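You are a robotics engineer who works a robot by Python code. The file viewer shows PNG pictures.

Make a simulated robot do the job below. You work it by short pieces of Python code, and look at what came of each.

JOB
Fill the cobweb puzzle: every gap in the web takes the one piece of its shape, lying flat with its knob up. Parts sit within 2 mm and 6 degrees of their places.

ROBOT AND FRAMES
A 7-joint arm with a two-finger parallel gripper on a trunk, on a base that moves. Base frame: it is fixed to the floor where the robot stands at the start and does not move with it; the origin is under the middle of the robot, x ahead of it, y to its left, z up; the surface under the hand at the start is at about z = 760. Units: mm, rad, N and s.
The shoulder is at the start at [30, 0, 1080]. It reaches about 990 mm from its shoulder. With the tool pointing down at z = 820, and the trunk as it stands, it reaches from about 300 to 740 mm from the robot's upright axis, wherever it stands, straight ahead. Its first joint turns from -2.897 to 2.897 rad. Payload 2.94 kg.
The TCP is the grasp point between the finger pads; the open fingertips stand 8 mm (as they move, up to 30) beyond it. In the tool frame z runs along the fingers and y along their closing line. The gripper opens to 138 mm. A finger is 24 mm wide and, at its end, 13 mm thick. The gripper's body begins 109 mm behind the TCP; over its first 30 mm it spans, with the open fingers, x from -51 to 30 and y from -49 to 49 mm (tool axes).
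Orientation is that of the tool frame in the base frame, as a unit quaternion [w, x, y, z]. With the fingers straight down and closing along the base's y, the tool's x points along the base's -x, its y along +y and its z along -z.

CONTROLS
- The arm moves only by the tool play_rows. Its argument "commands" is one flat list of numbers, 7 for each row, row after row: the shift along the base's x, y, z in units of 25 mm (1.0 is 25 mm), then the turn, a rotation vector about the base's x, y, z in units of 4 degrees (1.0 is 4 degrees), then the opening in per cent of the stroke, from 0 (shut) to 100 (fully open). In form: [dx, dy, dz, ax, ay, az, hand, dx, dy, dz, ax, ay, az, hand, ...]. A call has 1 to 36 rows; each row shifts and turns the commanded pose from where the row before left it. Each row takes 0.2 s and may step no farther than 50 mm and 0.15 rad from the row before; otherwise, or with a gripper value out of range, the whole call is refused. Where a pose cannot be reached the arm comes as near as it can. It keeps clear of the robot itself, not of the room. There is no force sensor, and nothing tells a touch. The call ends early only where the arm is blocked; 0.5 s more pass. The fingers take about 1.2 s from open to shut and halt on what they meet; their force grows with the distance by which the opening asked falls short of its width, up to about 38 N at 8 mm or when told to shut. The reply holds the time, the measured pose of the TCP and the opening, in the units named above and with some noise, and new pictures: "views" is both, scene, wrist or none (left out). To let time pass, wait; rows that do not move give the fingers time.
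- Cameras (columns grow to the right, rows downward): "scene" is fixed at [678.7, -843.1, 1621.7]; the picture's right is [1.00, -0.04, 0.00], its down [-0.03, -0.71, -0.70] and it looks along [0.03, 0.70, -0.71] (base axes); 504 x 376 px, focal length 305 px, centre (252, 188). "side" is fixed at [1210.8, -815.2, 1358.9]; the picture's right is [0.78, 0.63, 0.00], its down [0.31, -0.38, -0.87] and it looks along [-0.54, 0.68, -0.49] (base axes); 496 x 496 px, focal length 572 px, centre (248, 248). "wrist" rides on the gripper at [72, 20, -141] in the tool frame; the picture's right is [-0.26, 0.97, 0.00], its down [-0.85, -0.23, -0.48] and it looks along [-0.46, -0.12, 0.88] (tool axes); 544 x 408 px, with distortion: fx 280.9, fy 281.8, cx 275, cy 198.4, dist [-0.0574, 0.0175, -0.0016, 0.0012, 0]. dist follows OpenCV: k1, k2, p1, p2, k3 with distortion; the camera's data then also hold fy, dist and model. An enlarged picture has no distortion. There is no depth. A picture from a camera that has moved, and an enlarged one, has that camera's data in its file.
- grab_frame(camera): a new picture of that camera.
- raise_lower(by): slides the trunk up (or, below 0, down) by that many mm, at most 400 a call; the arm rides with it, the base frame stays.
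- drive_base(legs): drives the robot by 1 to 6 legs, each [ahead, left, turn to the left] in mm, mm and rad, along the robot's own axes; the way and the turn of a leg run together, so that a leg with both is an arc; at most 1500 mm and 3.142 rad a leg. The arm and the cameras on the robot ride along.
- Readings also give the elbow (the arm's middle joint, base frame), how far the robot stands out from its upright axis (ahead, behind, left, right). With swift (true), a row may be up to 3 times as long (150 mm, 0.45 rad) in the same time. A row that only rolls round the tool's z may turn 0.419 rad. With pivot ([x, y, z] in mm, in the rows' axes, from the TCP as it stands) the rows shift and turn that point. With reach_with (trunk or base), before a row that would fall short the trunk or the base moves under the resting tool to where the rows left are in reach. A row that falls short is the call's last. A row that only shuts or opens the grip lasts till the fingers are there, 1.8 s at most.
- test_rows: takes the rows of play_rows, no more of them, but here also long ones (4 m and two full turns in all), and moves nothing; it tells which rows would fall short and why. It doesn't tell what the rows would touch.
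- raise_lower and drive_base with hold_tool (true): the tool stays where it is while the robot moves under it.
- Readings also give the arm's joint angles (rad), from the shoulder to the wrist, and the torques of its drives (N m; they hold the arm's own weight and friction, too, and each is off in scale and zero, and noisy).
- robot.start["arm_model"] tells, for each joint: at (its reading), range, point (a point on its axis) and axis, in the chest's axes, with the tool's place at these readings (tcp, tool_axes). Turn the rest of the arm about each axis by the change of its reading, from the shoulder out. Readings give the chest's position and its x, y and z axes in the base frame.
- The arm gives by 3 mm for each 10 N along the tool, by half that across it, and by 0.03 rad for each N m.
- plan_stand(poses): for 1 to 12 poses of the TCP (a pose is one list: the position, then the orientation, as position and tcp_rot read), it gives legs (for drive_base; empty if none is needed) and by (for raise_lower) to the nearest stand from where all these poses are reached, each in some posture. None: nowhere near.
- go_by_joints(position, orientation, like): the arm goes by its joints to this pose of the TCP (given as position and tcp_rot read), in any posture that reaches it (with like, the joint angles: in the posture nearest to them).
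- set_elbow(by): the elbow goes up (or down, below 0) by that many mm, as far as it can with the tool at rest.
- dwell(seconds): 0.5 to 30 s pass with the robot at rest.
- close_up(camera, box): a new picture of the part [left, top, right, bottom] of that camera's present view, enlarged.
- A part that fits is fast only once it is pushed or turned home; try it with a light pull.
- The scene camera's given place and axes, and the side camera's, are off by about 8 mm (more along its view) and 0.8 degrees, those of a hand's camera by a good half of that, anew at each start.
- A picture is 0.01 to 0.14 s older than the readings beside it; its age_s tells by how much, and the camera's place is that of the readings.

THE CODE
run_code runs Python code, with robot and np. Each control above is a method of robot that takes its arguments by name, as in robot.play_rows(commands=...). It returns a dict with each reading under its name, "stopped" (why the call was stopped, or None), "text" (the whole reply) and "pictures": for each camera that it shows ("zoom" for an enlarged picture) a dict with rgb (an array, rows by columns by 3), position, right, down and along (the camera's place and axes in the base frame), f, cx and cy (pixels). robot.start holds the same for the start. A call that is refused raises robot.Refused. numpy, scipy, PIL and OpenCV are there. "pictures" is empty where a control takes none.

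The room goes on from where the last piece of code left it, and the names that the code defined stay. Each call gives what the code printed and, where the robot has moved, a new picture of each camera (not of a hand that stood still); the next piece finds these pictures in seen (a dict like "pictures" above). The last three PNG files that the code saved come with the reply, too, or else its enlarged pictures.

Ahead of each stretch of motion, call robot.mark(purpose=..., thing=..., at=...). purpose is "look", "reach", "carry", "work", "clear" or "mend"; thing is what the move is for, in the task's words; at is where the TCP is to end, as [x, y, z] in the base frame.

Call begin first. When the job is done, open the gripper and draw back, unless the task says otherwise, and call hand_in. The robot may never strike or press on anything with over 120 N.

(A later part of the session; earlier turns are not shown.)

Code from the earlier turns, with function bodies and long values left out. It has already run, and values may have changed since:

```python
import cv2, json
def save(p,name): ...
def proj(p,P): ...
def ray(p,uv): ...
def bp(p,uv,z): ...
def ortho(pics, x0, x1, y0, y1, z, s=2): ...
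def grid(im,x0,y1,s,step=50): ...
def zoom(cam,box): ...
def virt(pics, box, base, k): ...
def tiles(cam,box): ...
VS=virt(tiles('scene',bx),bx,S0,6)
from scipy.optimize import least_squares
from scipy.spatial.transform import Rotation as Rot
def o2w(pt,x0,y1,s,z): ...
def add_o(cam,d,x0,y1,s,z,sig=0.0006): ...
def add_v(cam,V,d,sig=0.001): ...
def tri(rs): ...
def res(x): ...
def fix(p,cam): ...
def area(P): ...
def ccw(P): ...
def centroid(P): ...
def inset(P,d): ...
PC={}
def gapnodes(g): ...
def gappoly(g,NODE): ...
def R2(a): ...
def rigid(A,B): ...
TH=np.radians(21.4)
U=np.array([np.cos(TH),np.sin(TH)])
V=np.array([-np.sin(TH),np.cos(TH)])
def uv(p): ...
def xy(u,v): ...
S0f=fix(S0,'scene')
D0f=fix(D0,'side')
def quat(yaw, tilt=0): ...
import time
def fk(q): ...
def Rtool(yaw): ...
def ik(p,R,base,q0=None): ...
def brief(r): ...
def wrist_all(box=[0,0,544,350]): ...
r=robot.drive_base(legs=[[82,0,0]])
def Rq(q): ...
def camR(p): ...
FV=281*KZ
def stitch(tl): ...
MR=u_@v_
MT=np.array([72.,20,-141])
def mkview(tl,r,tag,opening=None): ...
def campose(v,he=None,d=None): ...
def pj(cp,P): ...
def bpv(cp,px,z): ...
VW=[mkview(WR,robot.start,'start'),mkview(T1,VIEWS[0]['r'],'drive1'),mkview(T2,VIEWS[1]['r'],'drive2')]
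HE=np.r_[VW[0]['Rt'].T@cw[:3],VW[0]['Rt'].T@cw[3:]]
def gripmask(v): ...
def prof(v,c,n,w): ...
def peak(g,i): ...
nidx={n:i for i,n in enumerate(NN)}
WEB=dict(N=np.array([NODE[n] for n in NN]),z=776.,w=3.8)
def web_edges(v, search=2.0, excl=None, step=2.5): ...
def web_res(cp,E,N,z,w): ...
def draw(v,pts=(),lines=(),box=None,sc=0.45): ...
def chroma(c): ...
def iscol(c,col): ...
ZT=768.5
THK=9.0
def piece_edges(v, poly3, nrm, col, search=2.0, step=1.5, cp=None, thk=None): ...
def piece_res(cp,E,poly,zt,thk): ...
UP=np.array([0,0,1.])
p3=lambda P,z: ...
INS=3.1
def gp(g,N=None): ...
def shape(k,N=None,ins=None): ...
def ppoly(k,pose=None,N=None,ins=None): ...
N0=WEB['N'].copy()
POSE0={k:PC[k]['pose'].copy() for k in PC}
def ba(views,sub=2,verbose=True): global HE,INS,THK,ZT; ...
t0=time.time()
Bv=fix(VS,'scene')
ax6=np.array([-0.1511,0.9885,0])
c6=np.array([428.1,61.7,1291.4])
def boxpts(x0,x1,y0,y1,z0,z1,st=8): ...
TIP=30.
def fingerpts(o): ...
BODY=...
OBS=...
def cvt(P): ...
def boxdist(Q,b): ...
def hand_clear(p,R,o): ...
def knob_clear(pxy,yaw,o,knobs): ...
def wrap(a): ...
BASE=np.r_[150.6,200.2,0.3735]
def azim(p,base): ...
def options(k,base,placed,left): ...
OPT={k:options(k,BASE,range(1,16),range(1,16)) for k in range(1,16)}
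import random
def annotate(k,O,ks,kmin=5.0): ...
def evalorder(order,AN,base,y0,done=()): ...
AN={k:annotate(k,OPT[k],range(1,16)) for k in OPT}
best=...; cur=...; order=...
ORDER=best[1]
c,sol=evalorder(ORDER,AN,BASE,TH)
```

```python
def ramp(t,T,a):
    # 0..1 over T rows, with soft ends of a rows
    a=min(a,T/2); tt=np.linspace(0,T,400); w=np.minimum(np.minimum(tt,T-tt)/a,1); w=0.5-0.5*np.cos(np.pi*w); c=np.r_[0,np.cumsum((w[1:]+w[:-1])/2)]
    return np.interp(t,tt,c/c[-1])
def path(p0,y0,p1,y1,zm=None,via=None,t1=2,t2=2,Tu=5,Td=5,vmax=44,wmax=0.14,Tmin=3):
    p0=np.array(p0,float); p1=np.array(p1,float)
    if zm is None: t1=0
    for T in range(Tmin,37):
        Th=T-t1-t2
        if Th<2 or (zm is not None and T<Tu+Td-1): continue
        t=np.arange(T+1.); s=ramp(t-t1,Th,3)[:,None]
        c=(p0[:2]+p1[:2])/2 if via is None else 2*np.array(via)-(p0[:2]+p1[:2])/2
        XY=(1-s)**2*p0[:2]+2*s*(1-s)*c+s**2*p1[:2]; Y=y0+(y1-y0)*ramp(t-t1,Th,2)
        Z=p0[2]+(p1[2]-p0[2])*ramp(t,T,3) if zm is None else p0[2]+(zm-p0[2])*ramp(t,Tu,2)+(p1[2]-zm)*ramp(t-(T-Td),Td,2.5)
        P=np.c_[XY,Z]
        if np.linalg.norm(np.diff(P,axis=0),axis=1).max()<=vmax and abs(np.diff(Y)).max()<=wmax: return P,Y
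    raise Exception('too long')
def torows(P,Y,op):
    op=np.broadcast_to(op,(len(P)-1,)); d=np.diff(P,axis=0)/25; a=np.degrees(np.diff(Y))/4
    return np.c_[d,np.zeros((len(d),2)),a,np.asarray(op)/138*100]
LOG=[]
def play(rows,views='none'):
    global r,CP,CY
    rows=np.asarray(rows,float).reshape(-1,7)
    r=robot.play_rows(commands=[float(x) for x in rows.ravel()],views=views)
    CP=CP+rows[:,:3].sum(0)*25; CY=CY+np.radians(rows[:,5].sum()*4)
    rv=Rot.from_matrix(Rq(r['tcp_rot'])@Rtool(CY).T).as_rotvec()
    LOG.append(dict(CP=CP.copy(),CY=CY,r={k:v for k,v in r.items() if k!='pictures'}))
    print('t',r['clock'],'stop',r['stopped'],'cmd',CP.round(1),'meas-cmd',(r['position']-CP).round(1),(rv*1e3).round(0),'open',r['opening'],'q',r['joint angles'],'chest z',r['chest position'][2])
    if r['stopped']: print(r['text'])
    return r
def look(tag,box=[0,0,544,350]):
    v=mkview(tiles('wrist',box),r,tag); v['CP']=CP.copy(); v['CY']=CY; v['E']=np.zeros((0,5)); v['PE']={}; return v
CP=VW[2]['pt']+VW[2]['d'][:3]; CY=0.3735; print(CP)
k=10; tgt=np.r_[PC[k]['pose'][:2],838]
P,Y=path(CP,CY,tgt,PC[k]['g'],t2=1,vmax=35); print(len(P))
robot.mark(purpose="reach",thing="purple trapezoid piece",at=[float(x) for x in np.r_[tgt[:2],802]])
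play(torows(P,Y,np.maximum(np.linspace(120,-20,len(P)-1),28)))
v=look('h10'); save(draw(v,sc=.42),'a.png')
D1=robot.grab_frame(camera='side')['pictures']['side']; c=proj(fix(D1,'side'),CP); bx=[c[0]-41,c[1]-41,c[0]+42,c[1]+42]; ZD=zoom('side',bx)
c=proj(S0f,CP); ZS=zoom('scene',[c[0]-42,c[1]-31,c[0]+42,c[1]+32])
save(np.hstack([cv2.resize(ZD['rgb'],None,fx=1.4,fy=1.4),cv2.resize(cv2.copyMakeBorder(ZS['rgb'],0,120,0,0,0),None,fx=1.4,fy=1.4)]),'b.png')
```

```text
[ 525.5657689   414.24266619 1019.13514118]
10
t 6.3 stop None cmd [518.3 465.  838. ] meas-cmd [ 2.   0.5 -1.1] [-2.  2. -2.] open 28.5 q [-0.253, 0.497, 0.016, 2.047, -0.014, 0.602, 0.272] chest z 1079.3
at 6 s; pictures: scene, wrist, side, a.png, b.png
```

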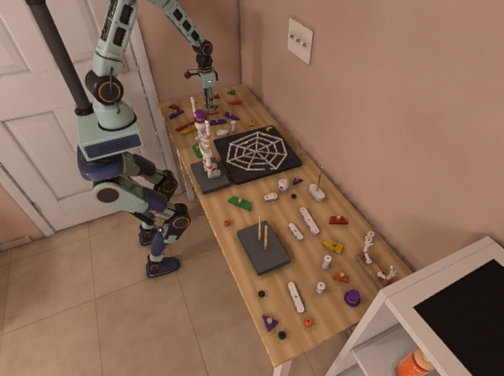

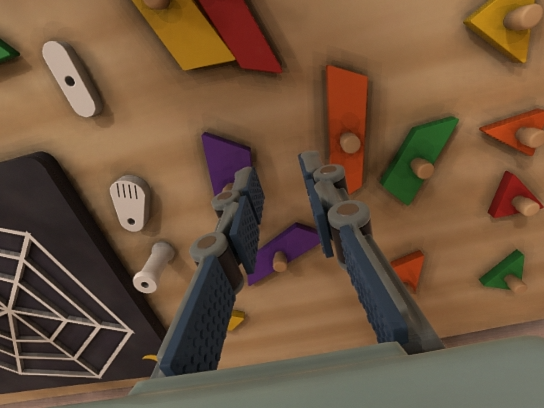

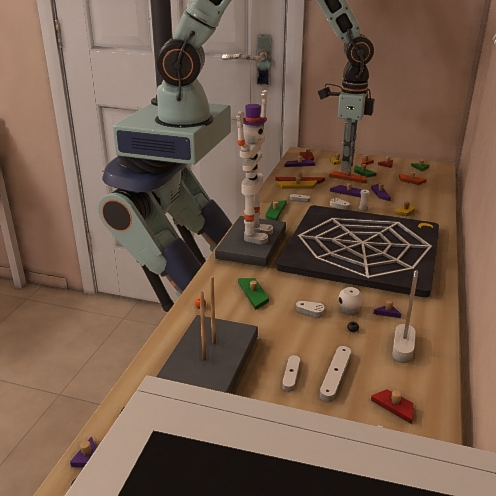

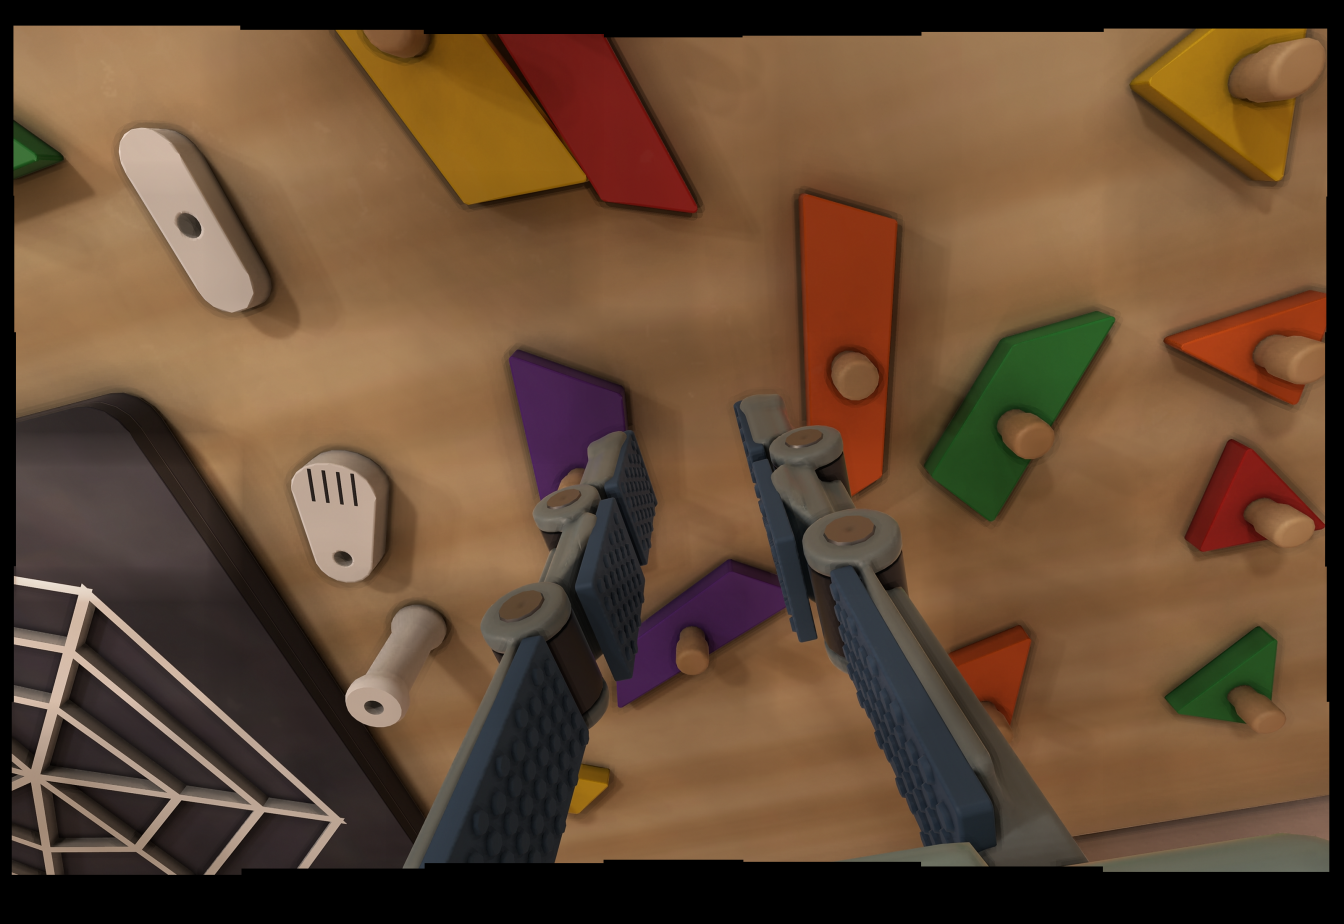

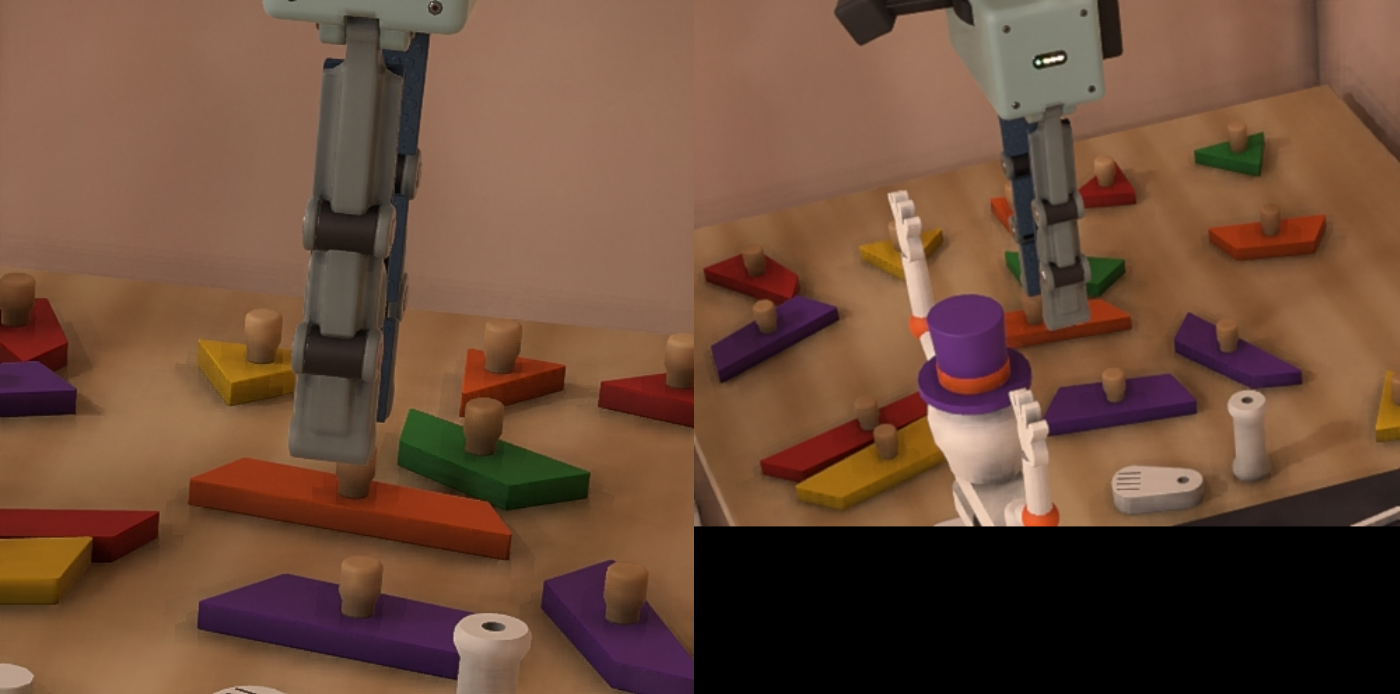

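```python
cp=campose(v)
def orthov(v,x0,x1,y0,y1,z,s=3,cp=None):
    cp=campose(v) if cp is None else cp
    X,Y=np.meshgrid(np.arange(x0,x1,1/s),np.arange(y1,y0,-1/s)); px=pj(cp,np.stack([X,Y,np.full_like(X,z)],-1)).astype(np.float32)
    return cv2.remap(v['img'],px[...,0],px[...,1],cv2.INTER_LINEAR)
def overlay(im,x0,y1,s,polys,col=(0,255,255)):
    im=im.copy()
    for P in polys: cv2.polylines(im,[np.round(np.c_[(P[:,0]-x0)*s,(y1-P[:,1])*s]*16).astype(np.int32)],True,col,1,cv2.LINE_AA,4)
    return im
o=orthov(v,330,780,280,760,ZT,2.2); save(grid(overlay(o,330,760,2.2,[ppoly(k) for k in range(1,16)]),330,760,2.2),'a.png')
SD1=[fix(t,'side') for t in tiles('side',[270,140,440,230])]
o=ortho(SD1,250,800,130,780,ZT,1.8); save(grid(overlay(o,250,780,1.8,[ppoly(k) for k in range(1,16)]),250,780,1.8),'b.png')
```

```text
at 6 s; pictures: a.png, b.png
```

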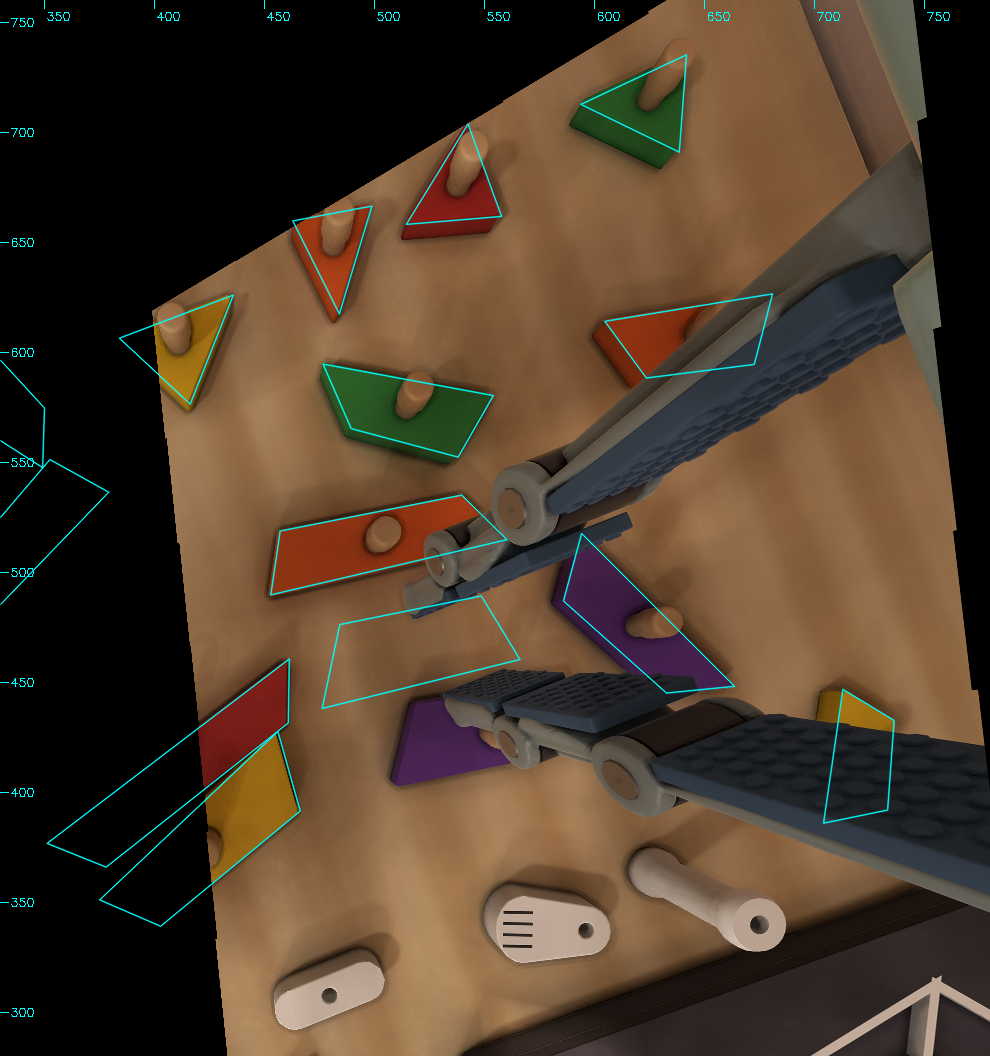

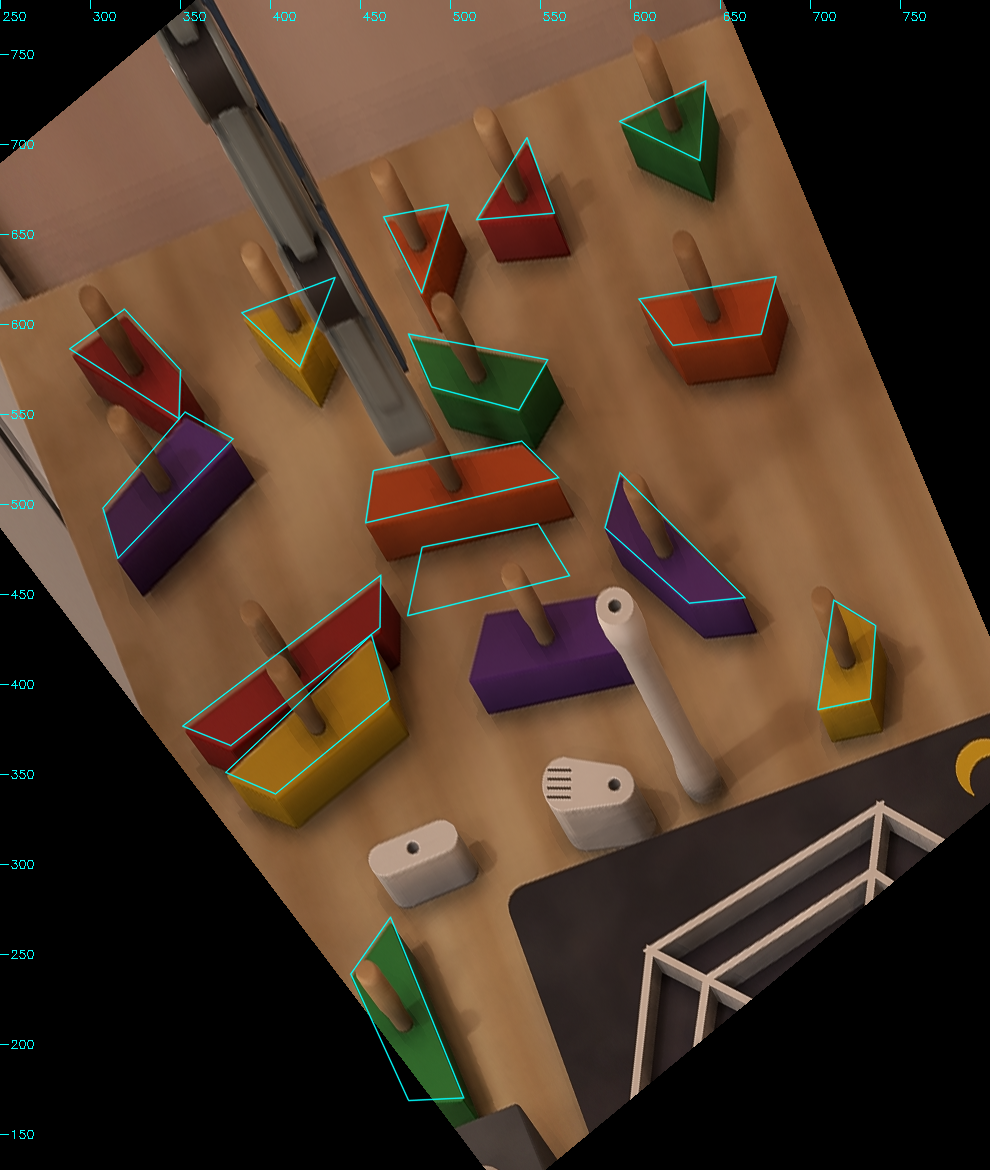

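```python
def fit_table_piece(v,k,pose,searches=(5,2.5,1.5),pri=(8,8,.15)):
    pose0=np.array(pose); pose=pose0.copy()
    for s in searches:
        E=piece_edges(v,p3(ppoly(k,pose),ZT),UP,PC[k]['col'],s)
        if len(E)<15: return None,E,9
        pose=least_squares(lambda x:np.r_[piece_res(campose(v),E,ppoly(k,x),ZT,THK)/.3,(x-pose0)/pri],pose,loss='soft_l1').x
    return pose,E,np.median(abs(piece_res(campose(v),E,ppoly(k,pose),ZT,THK)))
for k in range(1,16):
    if k==10: continue
    pose,E,e=fit_table_piece(v,k,PC[k]['pose'])
    if pose is not None and len(E)>25: v['PE'][k]=E; print(k,len(E),(pose-PC[k]['pose']).round(3),round(e,2))
v['E']=web_edges(v,3.5); print(len(v['E']))
VW.append(v); ba(VW,sub=3); v['E']=web_edges(v,1.0); ba(VW,sub=3)
pose,E,e=fit_table_piece(v,10,PC[10]['pose']+[34,-38,-0.03]); print(pose,pose-PC[10]['pose'],len(E),np.bincount(E[:,0].astype(int)),e)
save(draw(v,[(E[:,2:4],(0,255,255))],box=[1150,780,2050,1400],sc=1.5),'a.png')
print('tool by vision',v['pt']+v['d'][:3],CP)
```

```text
1 74 [-0.3    1.303 -0.   ] 0.27
2 71 [-0.561  1.017  0.003] 0.14
3 64 [-0.765  0.807 -0.001] 0.04
4 57 [-1.053e+00  6.090e-01 -1.000e-03] 0.15
7 109 [-0.725  0.555 -0.002] 0.25
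8 51 [-0.408  0.716  0.001] 0.02
9 126 [-1.168  0.055  0.002] 0.14
11 103 [-0.072 -0.04   0.   ] 0.21
13 80 [-0.76  -0.244  0.004] 0.09
14 79 [-1.088 -0.64  -0.007] 0.13
384
HE [-0.39 -2.95  0.45] [0.251 0.233 0.455] sd [0.73 0.73 1.8 ] z 775.89 w 4.09 zt 769.05 thk 9.02 ins 2.64 O [728.98 183.02]
start [ 1.13  0.87 -0.3 ] [-0.7  1.  -1. ] web 0.030 {14: 0.03, 15: 0.07, 16: 0.06, 18: 0.04, 19: 0.19}
drive1 [-0.19  1.06 -0.2 ] [ 0.  -1.6 -0.3] web 0.019 {1: 0.12, 3: 0.01, 4: 0.09, 5: 0.09, 6: 0.06, 7: 0.07, 8: 0.03, 9: 0.07, 10: 0.12, 11: 0.09, 12: 0.11, 13: 0.11, 14: 0.05, 15: 0.06, 18: 0.06}
drive2 [-0.92 -1.22  0.41] [0.5 0.6 0.8] web 0.023 {2: 0.04, 3: 0.09, 4: 0.07, 7: 0.07, 8: 0.02, 9: 0.07, 10: 0.06, 11: 0.05, 12: 0.13, 13: 0.05, 14: 0.05, 15: 0.08, 17: 0.57}
h10 [ 1.14  0.33 -1.4 ] [0.1 0.  0.2] web 0.018 {1: 0.11, 2: 0.05, 3: 0.03, 4: 0.05, 7: 0.09, 8: 0.02, 9: 0.05, 11: 0.07, 13: 0.08, 14: 0.08}
HE [-0.39 -2.95  0.45] [0.252 0.234 0.455] sd [0.73 0.73 1.8 ] z 775.89 w 4.09 zt 769.05 thk 9.03 ins 2.64 O [728.98 183.02]
start [ 1.13  0.87 -0.3 ] [-0.7  1.  -1. ] web 0.030 {14: 0.03, 15: 0.07, 16: 0.06, 18: 0.04, 19: 0.19}
drive1 [-0.19  1.06 -0.2 ] [ 0.  -1.6 -0.3] web 0.020 {1: 0.13, 3: 0.02, 4: 0.09, 5: 0.09, 6: 0.06, 7: 0.07, 8: 0.03, 9: 0.07, 10: 0.12, 11: 0.09, 12: 0.11, 13: 0.11, 14: 0.05, 15: 0.06, 18: 0.06}
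drive2 [-0.92 -1.22  0.41] [0.5 0.6 0.8] web 0.023 {2: 0.04, 3: 0.09, 4: 0.07, 7: 0.07, 8: 0.02, 9: 0.07, 10: 0.06, 11: 0.05, 12: 0.13, 13: 0.05, 14: 0.05, 15: 0.08, 17: 0.57}
h10 [ 1.14  0.32 -1.4 ] [0.1 0.  0.2] web 0.017 {1: 0.11, 2: 0.05, 3: 0.04, 4: 0.04, 7: 0.09, 8: 0.02, 9: 0.05, 11: 0.07, 13: 0.08, 14: 0.08}
[552.844856   428.11910652  -0.82043221] [ 34.55852081 -36.93986721  -0.03883118] 67 [ 9 23 35] 0.07051036281985112
tool by vision [519.48806253 465.21516972 837.68154517] [518.28241084 464.98164924 838.        ]
at 6 s; pictures: a.png
```

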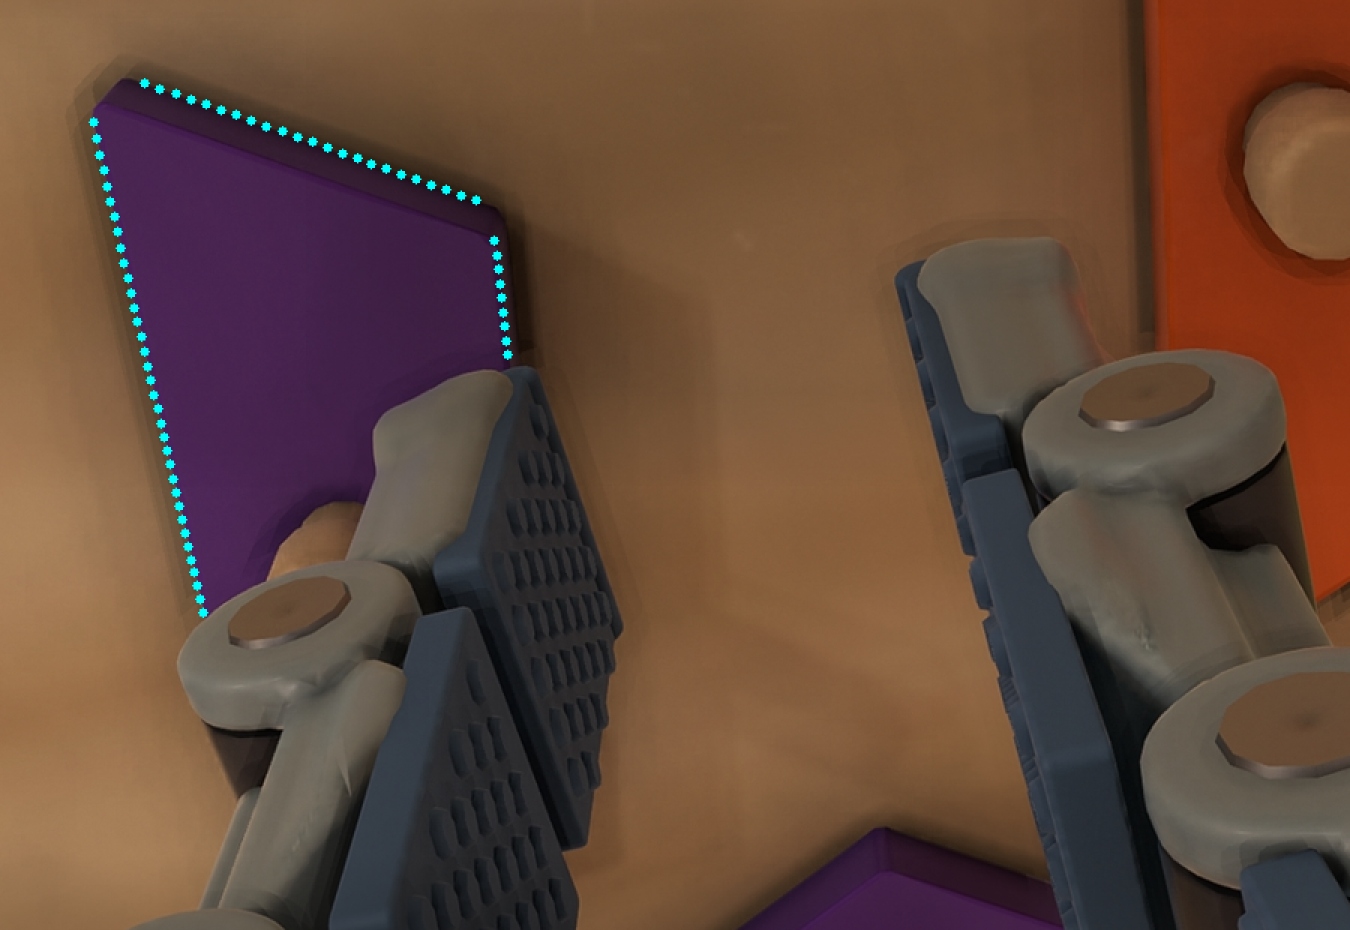

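```python
pose10=pose.copy()
def toolcam(): return MT+HE[:3],Rot.from_rotvec(HE[3:]).as_matrix()@MR
obsf=np.array([(532,368),(623,630),(895,272)])/1.5+[1150,780]
s=least_squares(lambda x:(pj(toolcam(),np.array([[x[0],x[2],x[1]],[-x[0],x[2],x[1]],[x[0],x[3],x[1]]]))-obsf).ravel(),[11,30,-14,14]); print('halfwidth,z,yL,yR',s.x.round(2),s.fun.round(1))
# side camera: near fingertip's outer edge
Z=fix(ZD,'side'); Rt=v['Rt']; pt=v['pt']+v['d'][:3]
for px in ((291,452),(374,462)):
    d=Rt.T@ray(Z,np.array(px)/1.4); o_=Rt.T@(Z['position']-pt); t=(-26.5-o_[1])/d[1]; print((o_+t*d).round(1))
def circ(c,rad,z): a=np.linspace(0,2*np.pi,40); return np.c_[c[0]+rad*np.cos(a),c[1]+rad*np.sin(a),np.full(40,z)]
ims=[]
for vv,ks in ((VW[3],(9,7,11,2,1)),(VW[1],(13,14,15,5,6)),(VW[2],(3,4,8,12,10))):
    row=[]
    for k in ks:
        cp=campose(vv); c=pj(cp,np.r_[PC[k]['pose'][:2],777]); h=int(18*FV/np.linalg.norm(cp[0]-np.r_[PC[k]['pose'][:2],777]))
        im=draw(vv,lines=[(pj(cp,circ(PC[k]['pose'],6.5,785)),(0,255,255)),(pj(cp,circ(PC[k]['pose'],5.5,ZT)),(0,255,0))],box=[c[0]-h,c[1]-h,c[0]+h,c[1]+h],sc=1); row.append(cv2.resize(im,(280,280)))
    ims.append(np.hstack(row))
save(np.vstack(ims),'a.png')
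```

```text
halfwidth,z,yL,yR [ 11.78  23.88 -14.19  14.06] [ 0.7 -0.5 -0.8  0.3  0.1  0.2]
[ 10.8 -26.5  27.4]
[-15.1 -26.5  27.4]
at 6 s; pictures: a.png
```

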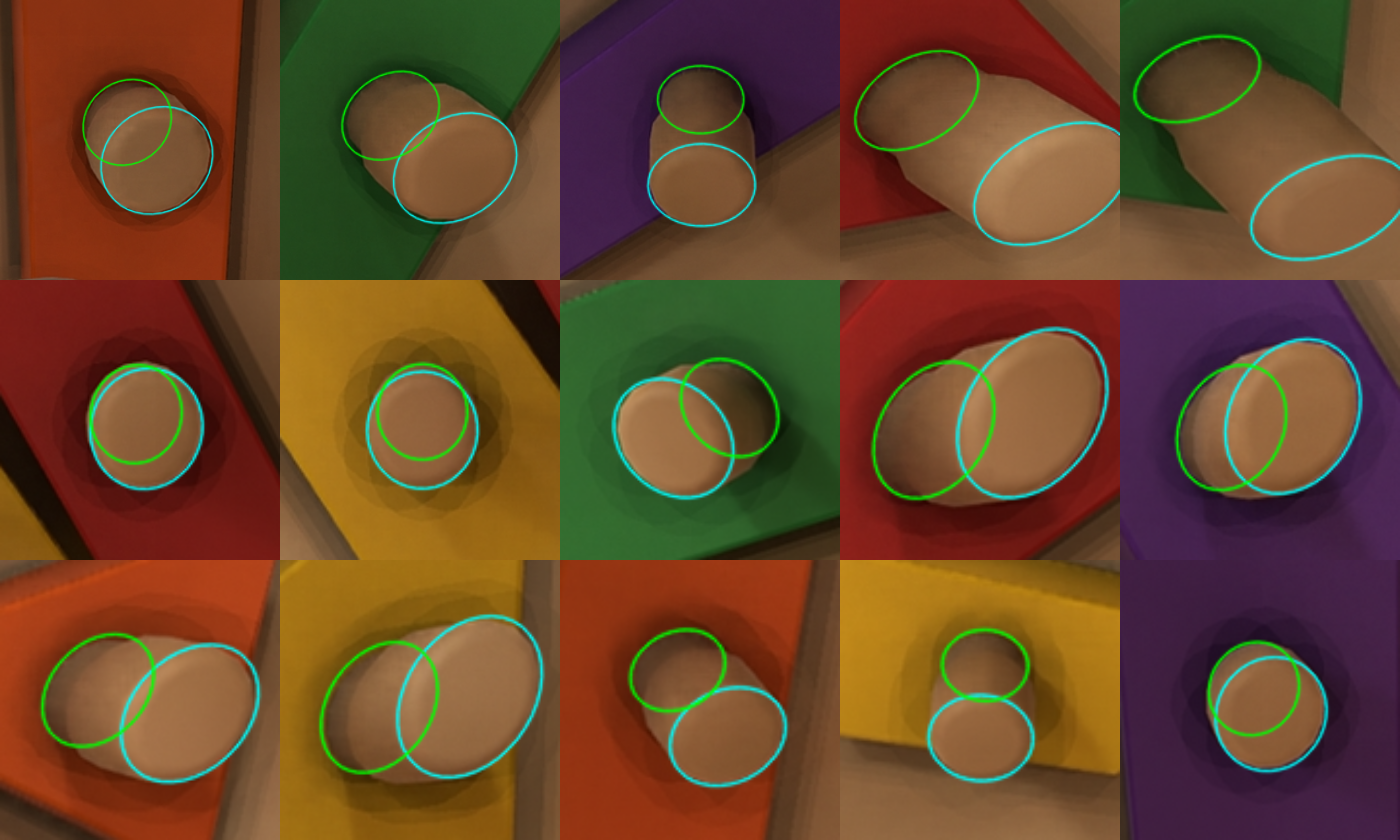

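```python
vv=VW[2]
a=draw(vv,box=[850,1150,1250,1550],sc=1.7); b=draw(vv,box=[2230,800,2630,1200],sc=1.7); save(np.hstack([a,b]),'a.png')
for z in (8,):
    for P in ([11.8,-69,z],[-11.8,-69,z],[11.8,69,z],[-11.8,69,z]):
        p=pj(toolcam(),np.array(P)); print(P,((p-[850,1150])*1.7).round() if P[1]<0 else ((p-[2230,800])*1.7+[680,0]).round())
```

```text
[11.8, -69, 8] [287.  92.]
[-11.8, -69, 8] [440. 384.]
[11.8, 69, 8] [807. 124.]
[-11.8, 69, 8] [833. 486.]
at 6 s; pictures: a.png
```

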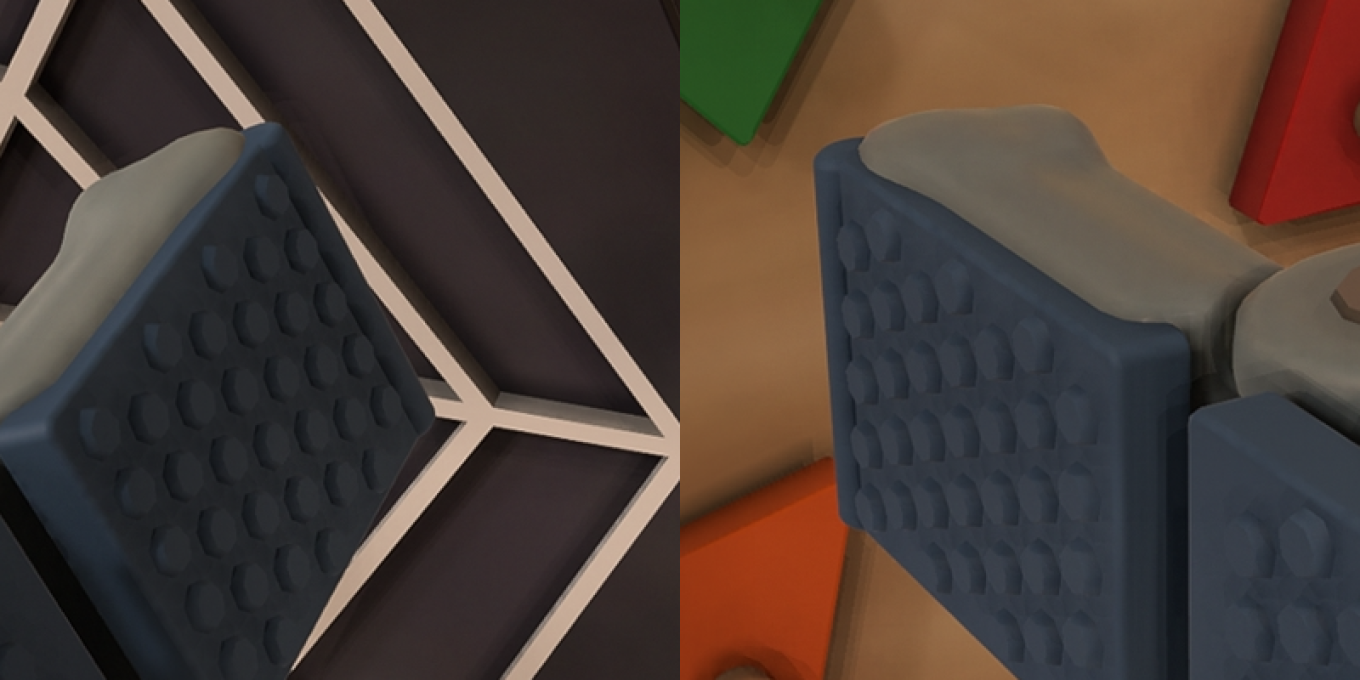

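```python
TIP=29.5; ZG=801.8
for vv in VW: vv['PE'].pop(10,None)
PC[10]['pose']=pose10.copy(); POSE0[10]=pose10.copy(); PC[10]['tn']=wrap(-pose10[2]); k=10
off=v['pt']+v['d'][:3]-CP
tgt=np.r_[pose10[:2],ZG]-off
t=np.arange(8.); s=ramp(t,4,2)[:,None]; P=np.c_[CP[:2]+(tgt[:2]-CP[:2])*s,CP[2]+(tgt[2]-CP[2])*ramp(t-2,5,2.5)]; Y=np.full(8,CY); print(P.round(1))
robot.mark(purpose="reach",thing="purple trapezoid piece",at=[float(x) for x in tgt])
play(torows(P,Y,28))
v=look('g10')
def locate(v,ks,web=True,searches=(4,2,1.2)):
    # camera pose from the known table pieces and the web
    for s in searches:
        v['PE']={k:piece_edges(v,p3(ppoly(k),ZT),UP,PC[k]['col'],s) for k in ks}; v['PE']={k:E for k,E in v['PE'].items() if len(E)>20}
        v['E']=web_edges(v,s) if web else np.zeros((0,5)); pol={k:ppoly(k) for k in v['PE']}; off=np.array(v['r']['position'])-v['pt']
        def f(d):
            cp=campose(v,d=d); out=[d[:3]/.9,(d[:3]-off)/.7,d[3:]/.0012]
            if len(v['E']): out.append(web_res(cp,v['E'],WEB['N'],WEB['z'],WEB['w'])/.3)
            return np.concatenate(out+[piece_res(cp,E,pol[k],ZT,THK)/.5 for k,E in v['PE'].items()])
        v['d']=least_squares(f,v['d'],loss='soft_l1',x_scale=[1,1,1,.003,.003,.003]).x
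    v['p']=v['pt']+v['d'][:3]; v['R']=Rot.from_rotvec(v['d'][3:]).as_matrix()@v['Rt']; v['rv']=Rot.from_matrix(v['R']@Rtool(v['CY']).T).as_rotvec()
    cp=campose(v); print('located',v['tag'],'tool-cmd',(v['p']-v['CP']).round(2),(v['rv']*1e3).round(1),'d',v['d'][:3].round(1),'web n',len(v['E']),'%.3f'%(np.median(abs(web_res(cp,v['E'],WEB['N'],WEB['z'],WEB['w']))) if len(v['E']) else 0),{k:round(float(np.median(abs(piece_res(cp,E,pol[k],ZT,THK)))),2) for k,E in v['PE'].items()})
locate(v,range(1,16)); print('knob in tool',v['R'].T@(np.r_[PC[10]['pose'][:2],785]-v['p']))
save(draw(v,sc=.42),'a.png')
```

```text
[[518.3 465.  838. ]
 [521.3 461.6 838. ]
 [535.  446.4 838. ]
 [548.6 431.3 836.3]
 [551.6 427.9 827. ]
 [551.6 427.9 813.1]
 [551.6 427.9 803.9]
 [551.6 427.9 802.1]]
t 8.2 stop None cmd [551.6 427.9 802.1] meas-cmd [2.  0.6 1.7] [-2.  2. -2.] open 28.5 q [-0.145, 0.588, 0.009, 2.025, -0.012, 0.532, 0.159] chest z 1079.3
located g10 tool-cmd [1.22 0.92 0.96] [-3.3  3.7 -2.8] d [ 1.6  1.2 -1. ] web n 310 0.031 {7: 0.08, 8: 0.12, 9: 0.13, 10: 0.16, 11: 0.14, 12: 0.15, 13: 0.6, 14: 0.78}
knob in tool [ 0.18607919 -0.60183163 18.08040875]
at 8 s; pictures: scene, wrist, side, a.png
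```

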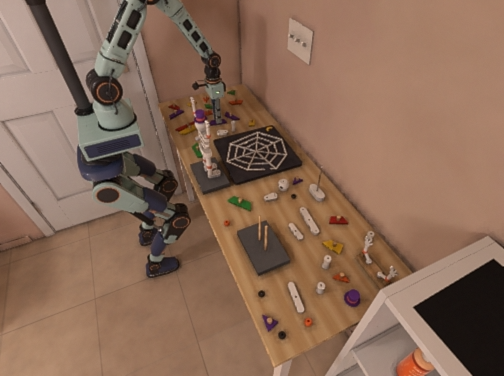

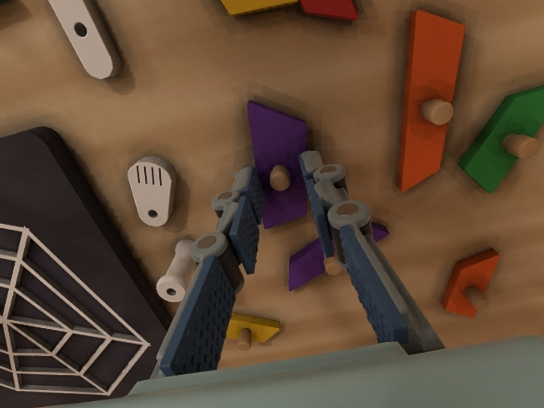

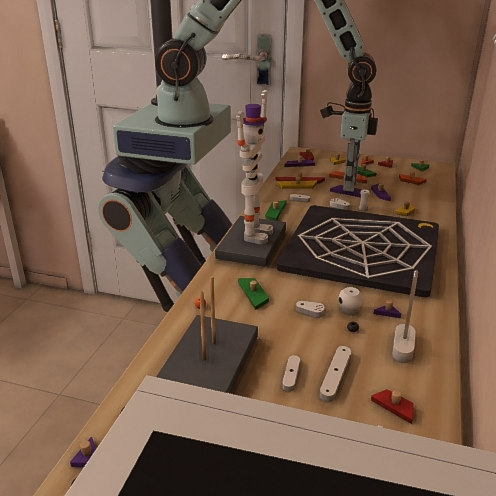

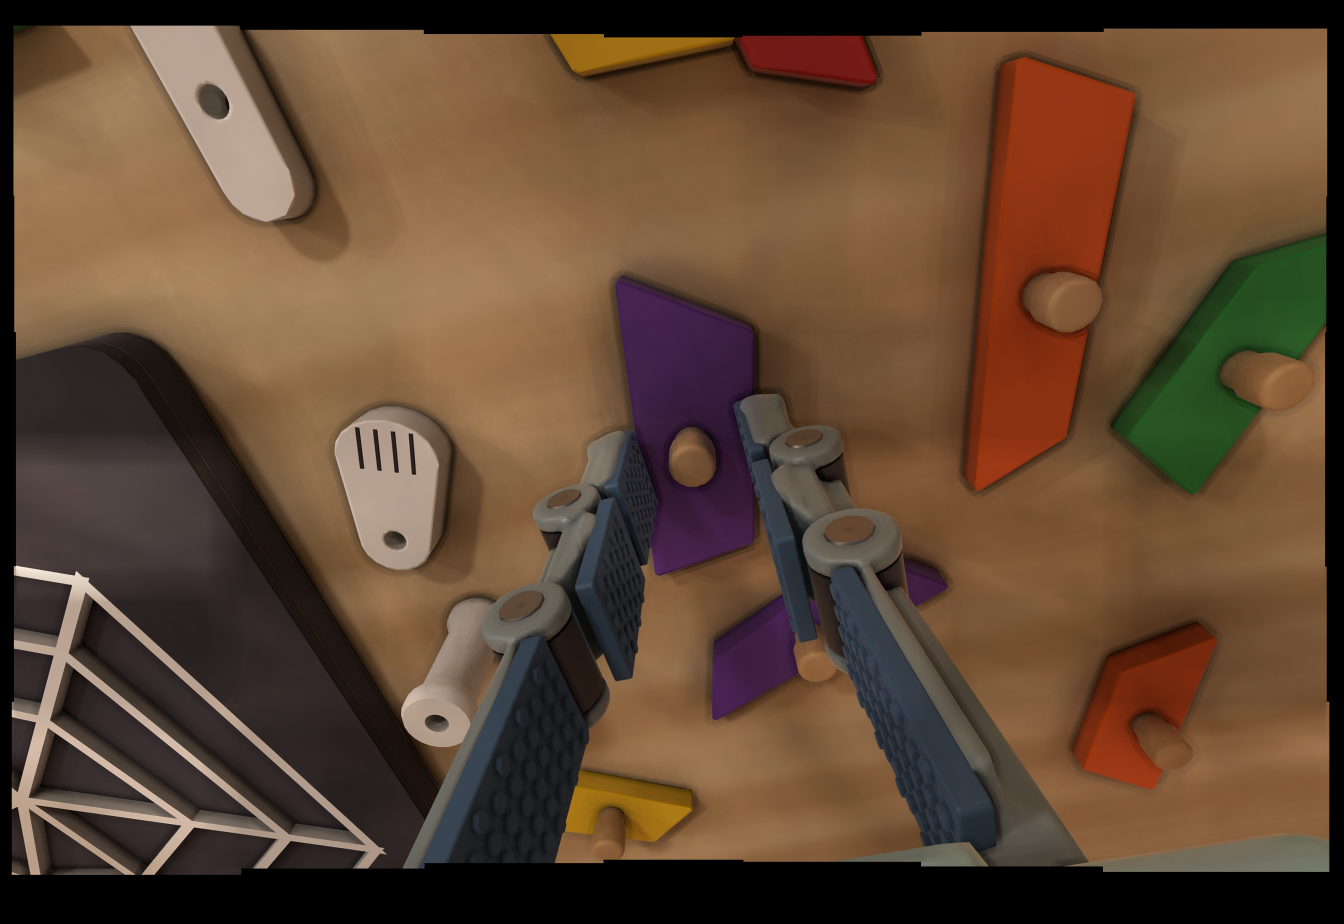

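```python
TAP=0.0
def piece_res(cp,E,poly,zt,thk,tap=None):
    tap=TAP if tap is None else tap
    i=E[:,0].astype(int); a=poly[i]; e=np.roll(poly,-1,0)[i]-a; e/=np.linalg.norm(e,axis=1)[:,None]; n=np.stack([e[:,1],-e[:,0]],1)
    return ((bpv(cp,E[:,2:4],zt-thk*E[:,1])[:,:2]-a)*n).sum(1)+tap*E[:,1]
VW.append(v); ba(VW,sub=3)
rows=[]
for vv in VW:
    cp=campose(vv)
    for k,E in vv['PE'].items():
        P=ppoly(k); rs=piece_res(cp,E,P,ZT,THK)
        for i in set(E[:,0].astype(int)):
            m=E[:,0]==i
            if m.sum()<8: continue
            e=P[(i+1)%len(P)]-P[i]; e/=np.linalg.norm(e); n=np.array([e[1],-e[0]])
            rows.append(((cp[0][:2]-P[i])@n/(cp[0][2]-ZT),np.median(rs[m]),k,len(rows)*0+VW.index(vv) if False else 0))
rows=np.array(rows)
im=np.full((500,1000,3),255,np.uint8); cv2.line(im,(0,250),(1000,250),(0,0,0)); cv2.line(im,(500,0),(500,500),(0,0,0))
for a,b,k,_ in rows: cv2.putText(im,str(int(k)),(int(500+a*400),int(250-b*250)),0,.4,(200,0,0))
for a in (-1,-.5,.5,1): cv2.putText(im,str(a),(int(500+a*400),495),0,.5,(0,0,0))
for b in (-.5,.5): cv2.putText(im,str(b),(0,int(250-b*250)),0,.5,(0,0,0))
save(im,'a.png')
save(draw(v,lines=[(pj(campose(v),p3(ppoly(k),z)),(0,255,255)) for k in (9,7,13,14) for z in (ZT,ZT-THK)],box=[1700,50,3000,1200],sc=1),'b.png')
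```

```text
HE [-0.32 -2.79  0.84] [0.259 0.184 0.471] sd [0.7  0.7  1.83] z 776.10 w 4.09 zt 769.24 thk 9.08 ins 2.65 O [728.9 183.1]
start [ 1.09  1.01 -0.13] [-0.8  1.3 -0.9] web 0.028 {14: 0.01, 15: 0.07, 16: 0.06, 18: 0.05, 19: 0.2}
drive1 [-0.15  0.86 -0.11] [-0.2 -1.3 -0. ] web 0.022 {1: 0.11, 3: 0.02, 4: 0.11, 5: 0.1, 6: 0.05, 7: 0.08, 8: 0.04, 9: 0.1, 11: 0.11, 12: 0.08, 13: 0.1, 14: 0.05, 15: 0.06, 18: 0.05}
drive2 [-0.97 -1.45  0.54] [0.3 0.9 1.1] web 0.024 {2: 0.04, 3: 0.09, 4: 0.08, 7: 0.09, 8: 0.04, 9: 0.07, 11: 0.09, 12: 0.12, 13: 0.05, 14: 0.09, 15: 0.09, 17: 0.59}
h10 [ 1.22  0.04 -1.11] [-0.1  0.5  0.6] web 0.017 {1: 0.08, 2: 0.05, 3: 0.04, 4: 0.04, 7: 0.09, 8: 0.07, 9: 0.05, 11: 0.07, 13: 0.09, 14: 0.11}
g10 [ 1.77  0.99 -0.67] [ 0.9 -1.  -1. ] web 0.024 {7: 0.08, 8: 0.11, 9: 0.1, 10: 0.05, 11: 0.13, 12: 0.07, 13: 0.44, 14: 0.61}
at 8 s; pictures: a.png, b.png
```

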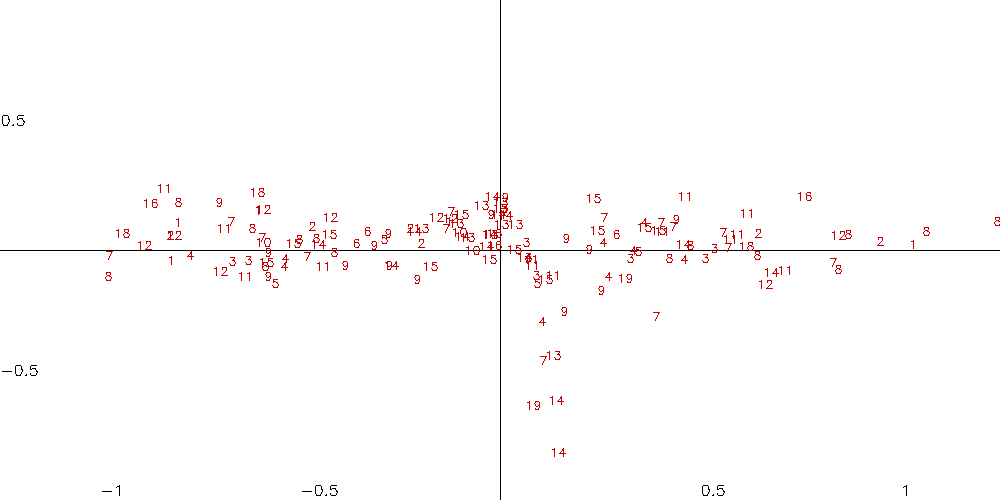

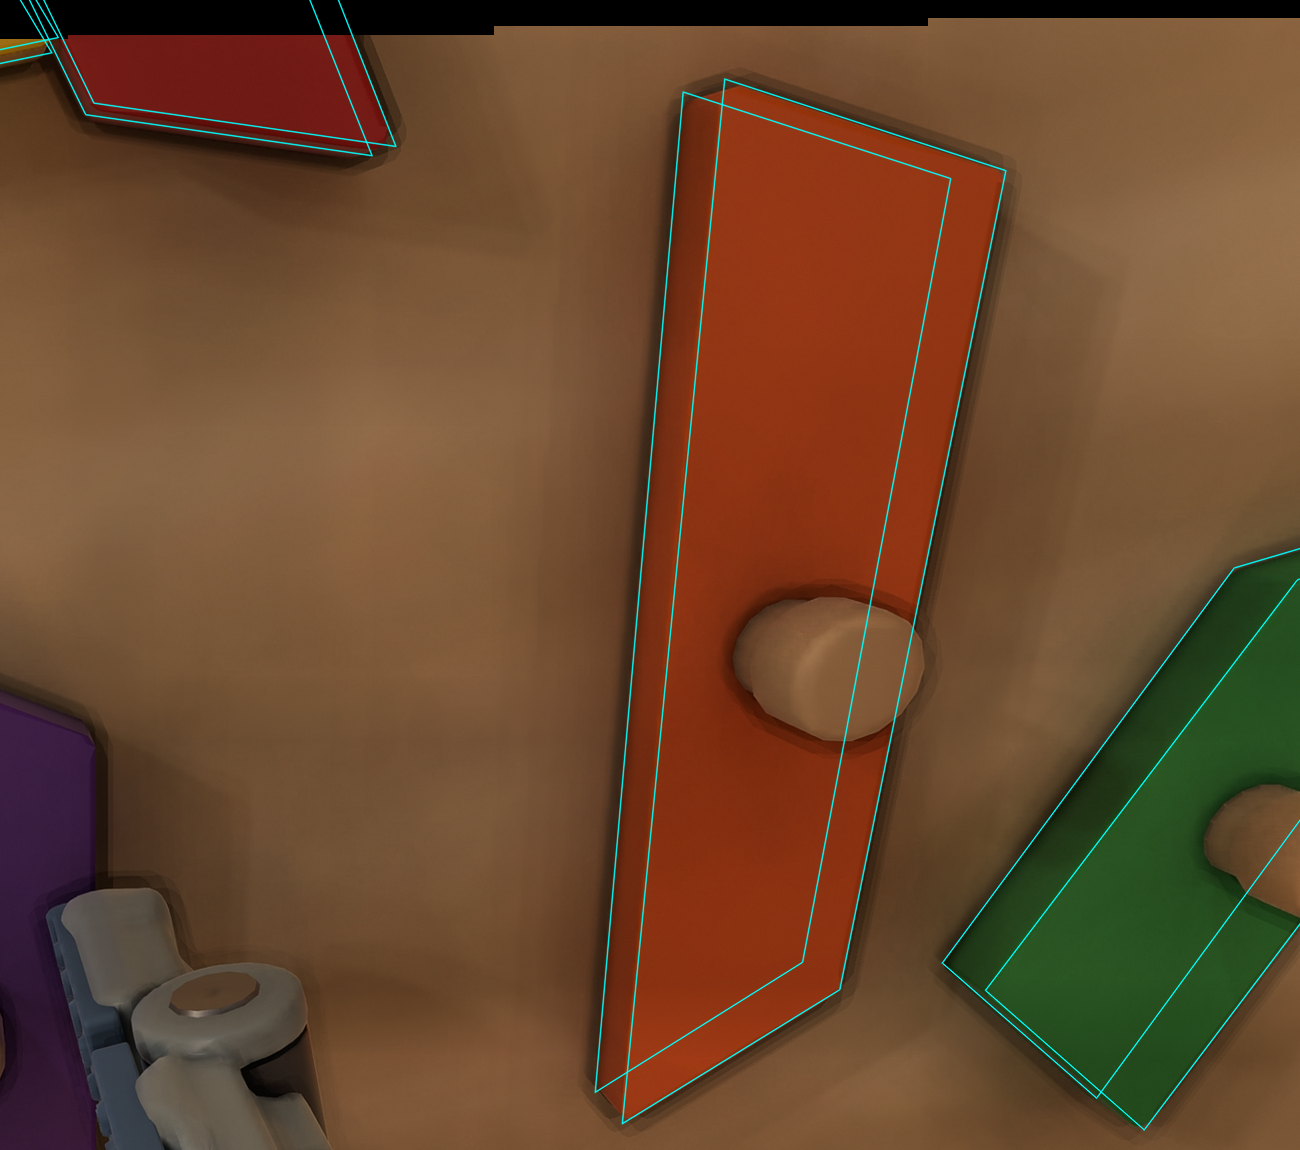

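```python
robot.mark(purpose="reach",thing="purple trapezoid piece",at=[float(x) for x in CP])
GRIP=6.0
play([[0,0,0,0,0,0,GRIP/1.38]])
v=look('c10'); locate(v,[7,8,9,11,12])
pose,E,e=fit_table_piece(v,10,PC[10]['pose'],(2,1.2)); print(pose-PC[10]['pose'],e)
save(draw(v,[(E[:,2:4],(0,255,255))],box=[1150,550,2150,1500],sc=1.2),'a.png')
c=proj(D0f,CP-[0,0,20]); ZD=zoom('side',[c[0]-41,c[1]-41,c[0]+42,c[1]+42]); save(cv2.resize(ZD['rgb'],None,fx=1.6,fy=1.6,interpolation=cv2.INTER_CUBIC),'b.png')
```

```text
t 9.3 stop None cmd [551.6 427.9 802.1] meas-cmd [1.7 0.6 1.6] [-2.  2. -2.] open 12.6 q [-0.145, 0.588, 0.009, 2.026, -0.012, 0.532, 0.159] chest z 1079.3
located c10 tool-cmd [0.92 0.58 1.21] [-3.9  4.3 -2.3] d [ 1.6  1.  -0.6] web n 309 0.019 {7: 0.08, 8: 0.04, 9: 0.05, 11: 0.14, 12: 0.1}
[ 1.29575091  0.0345215  -0.0165639 ] 0.18037795925869293
at 9 s; pictures: scene, wrist, side, a.png, b.png
```

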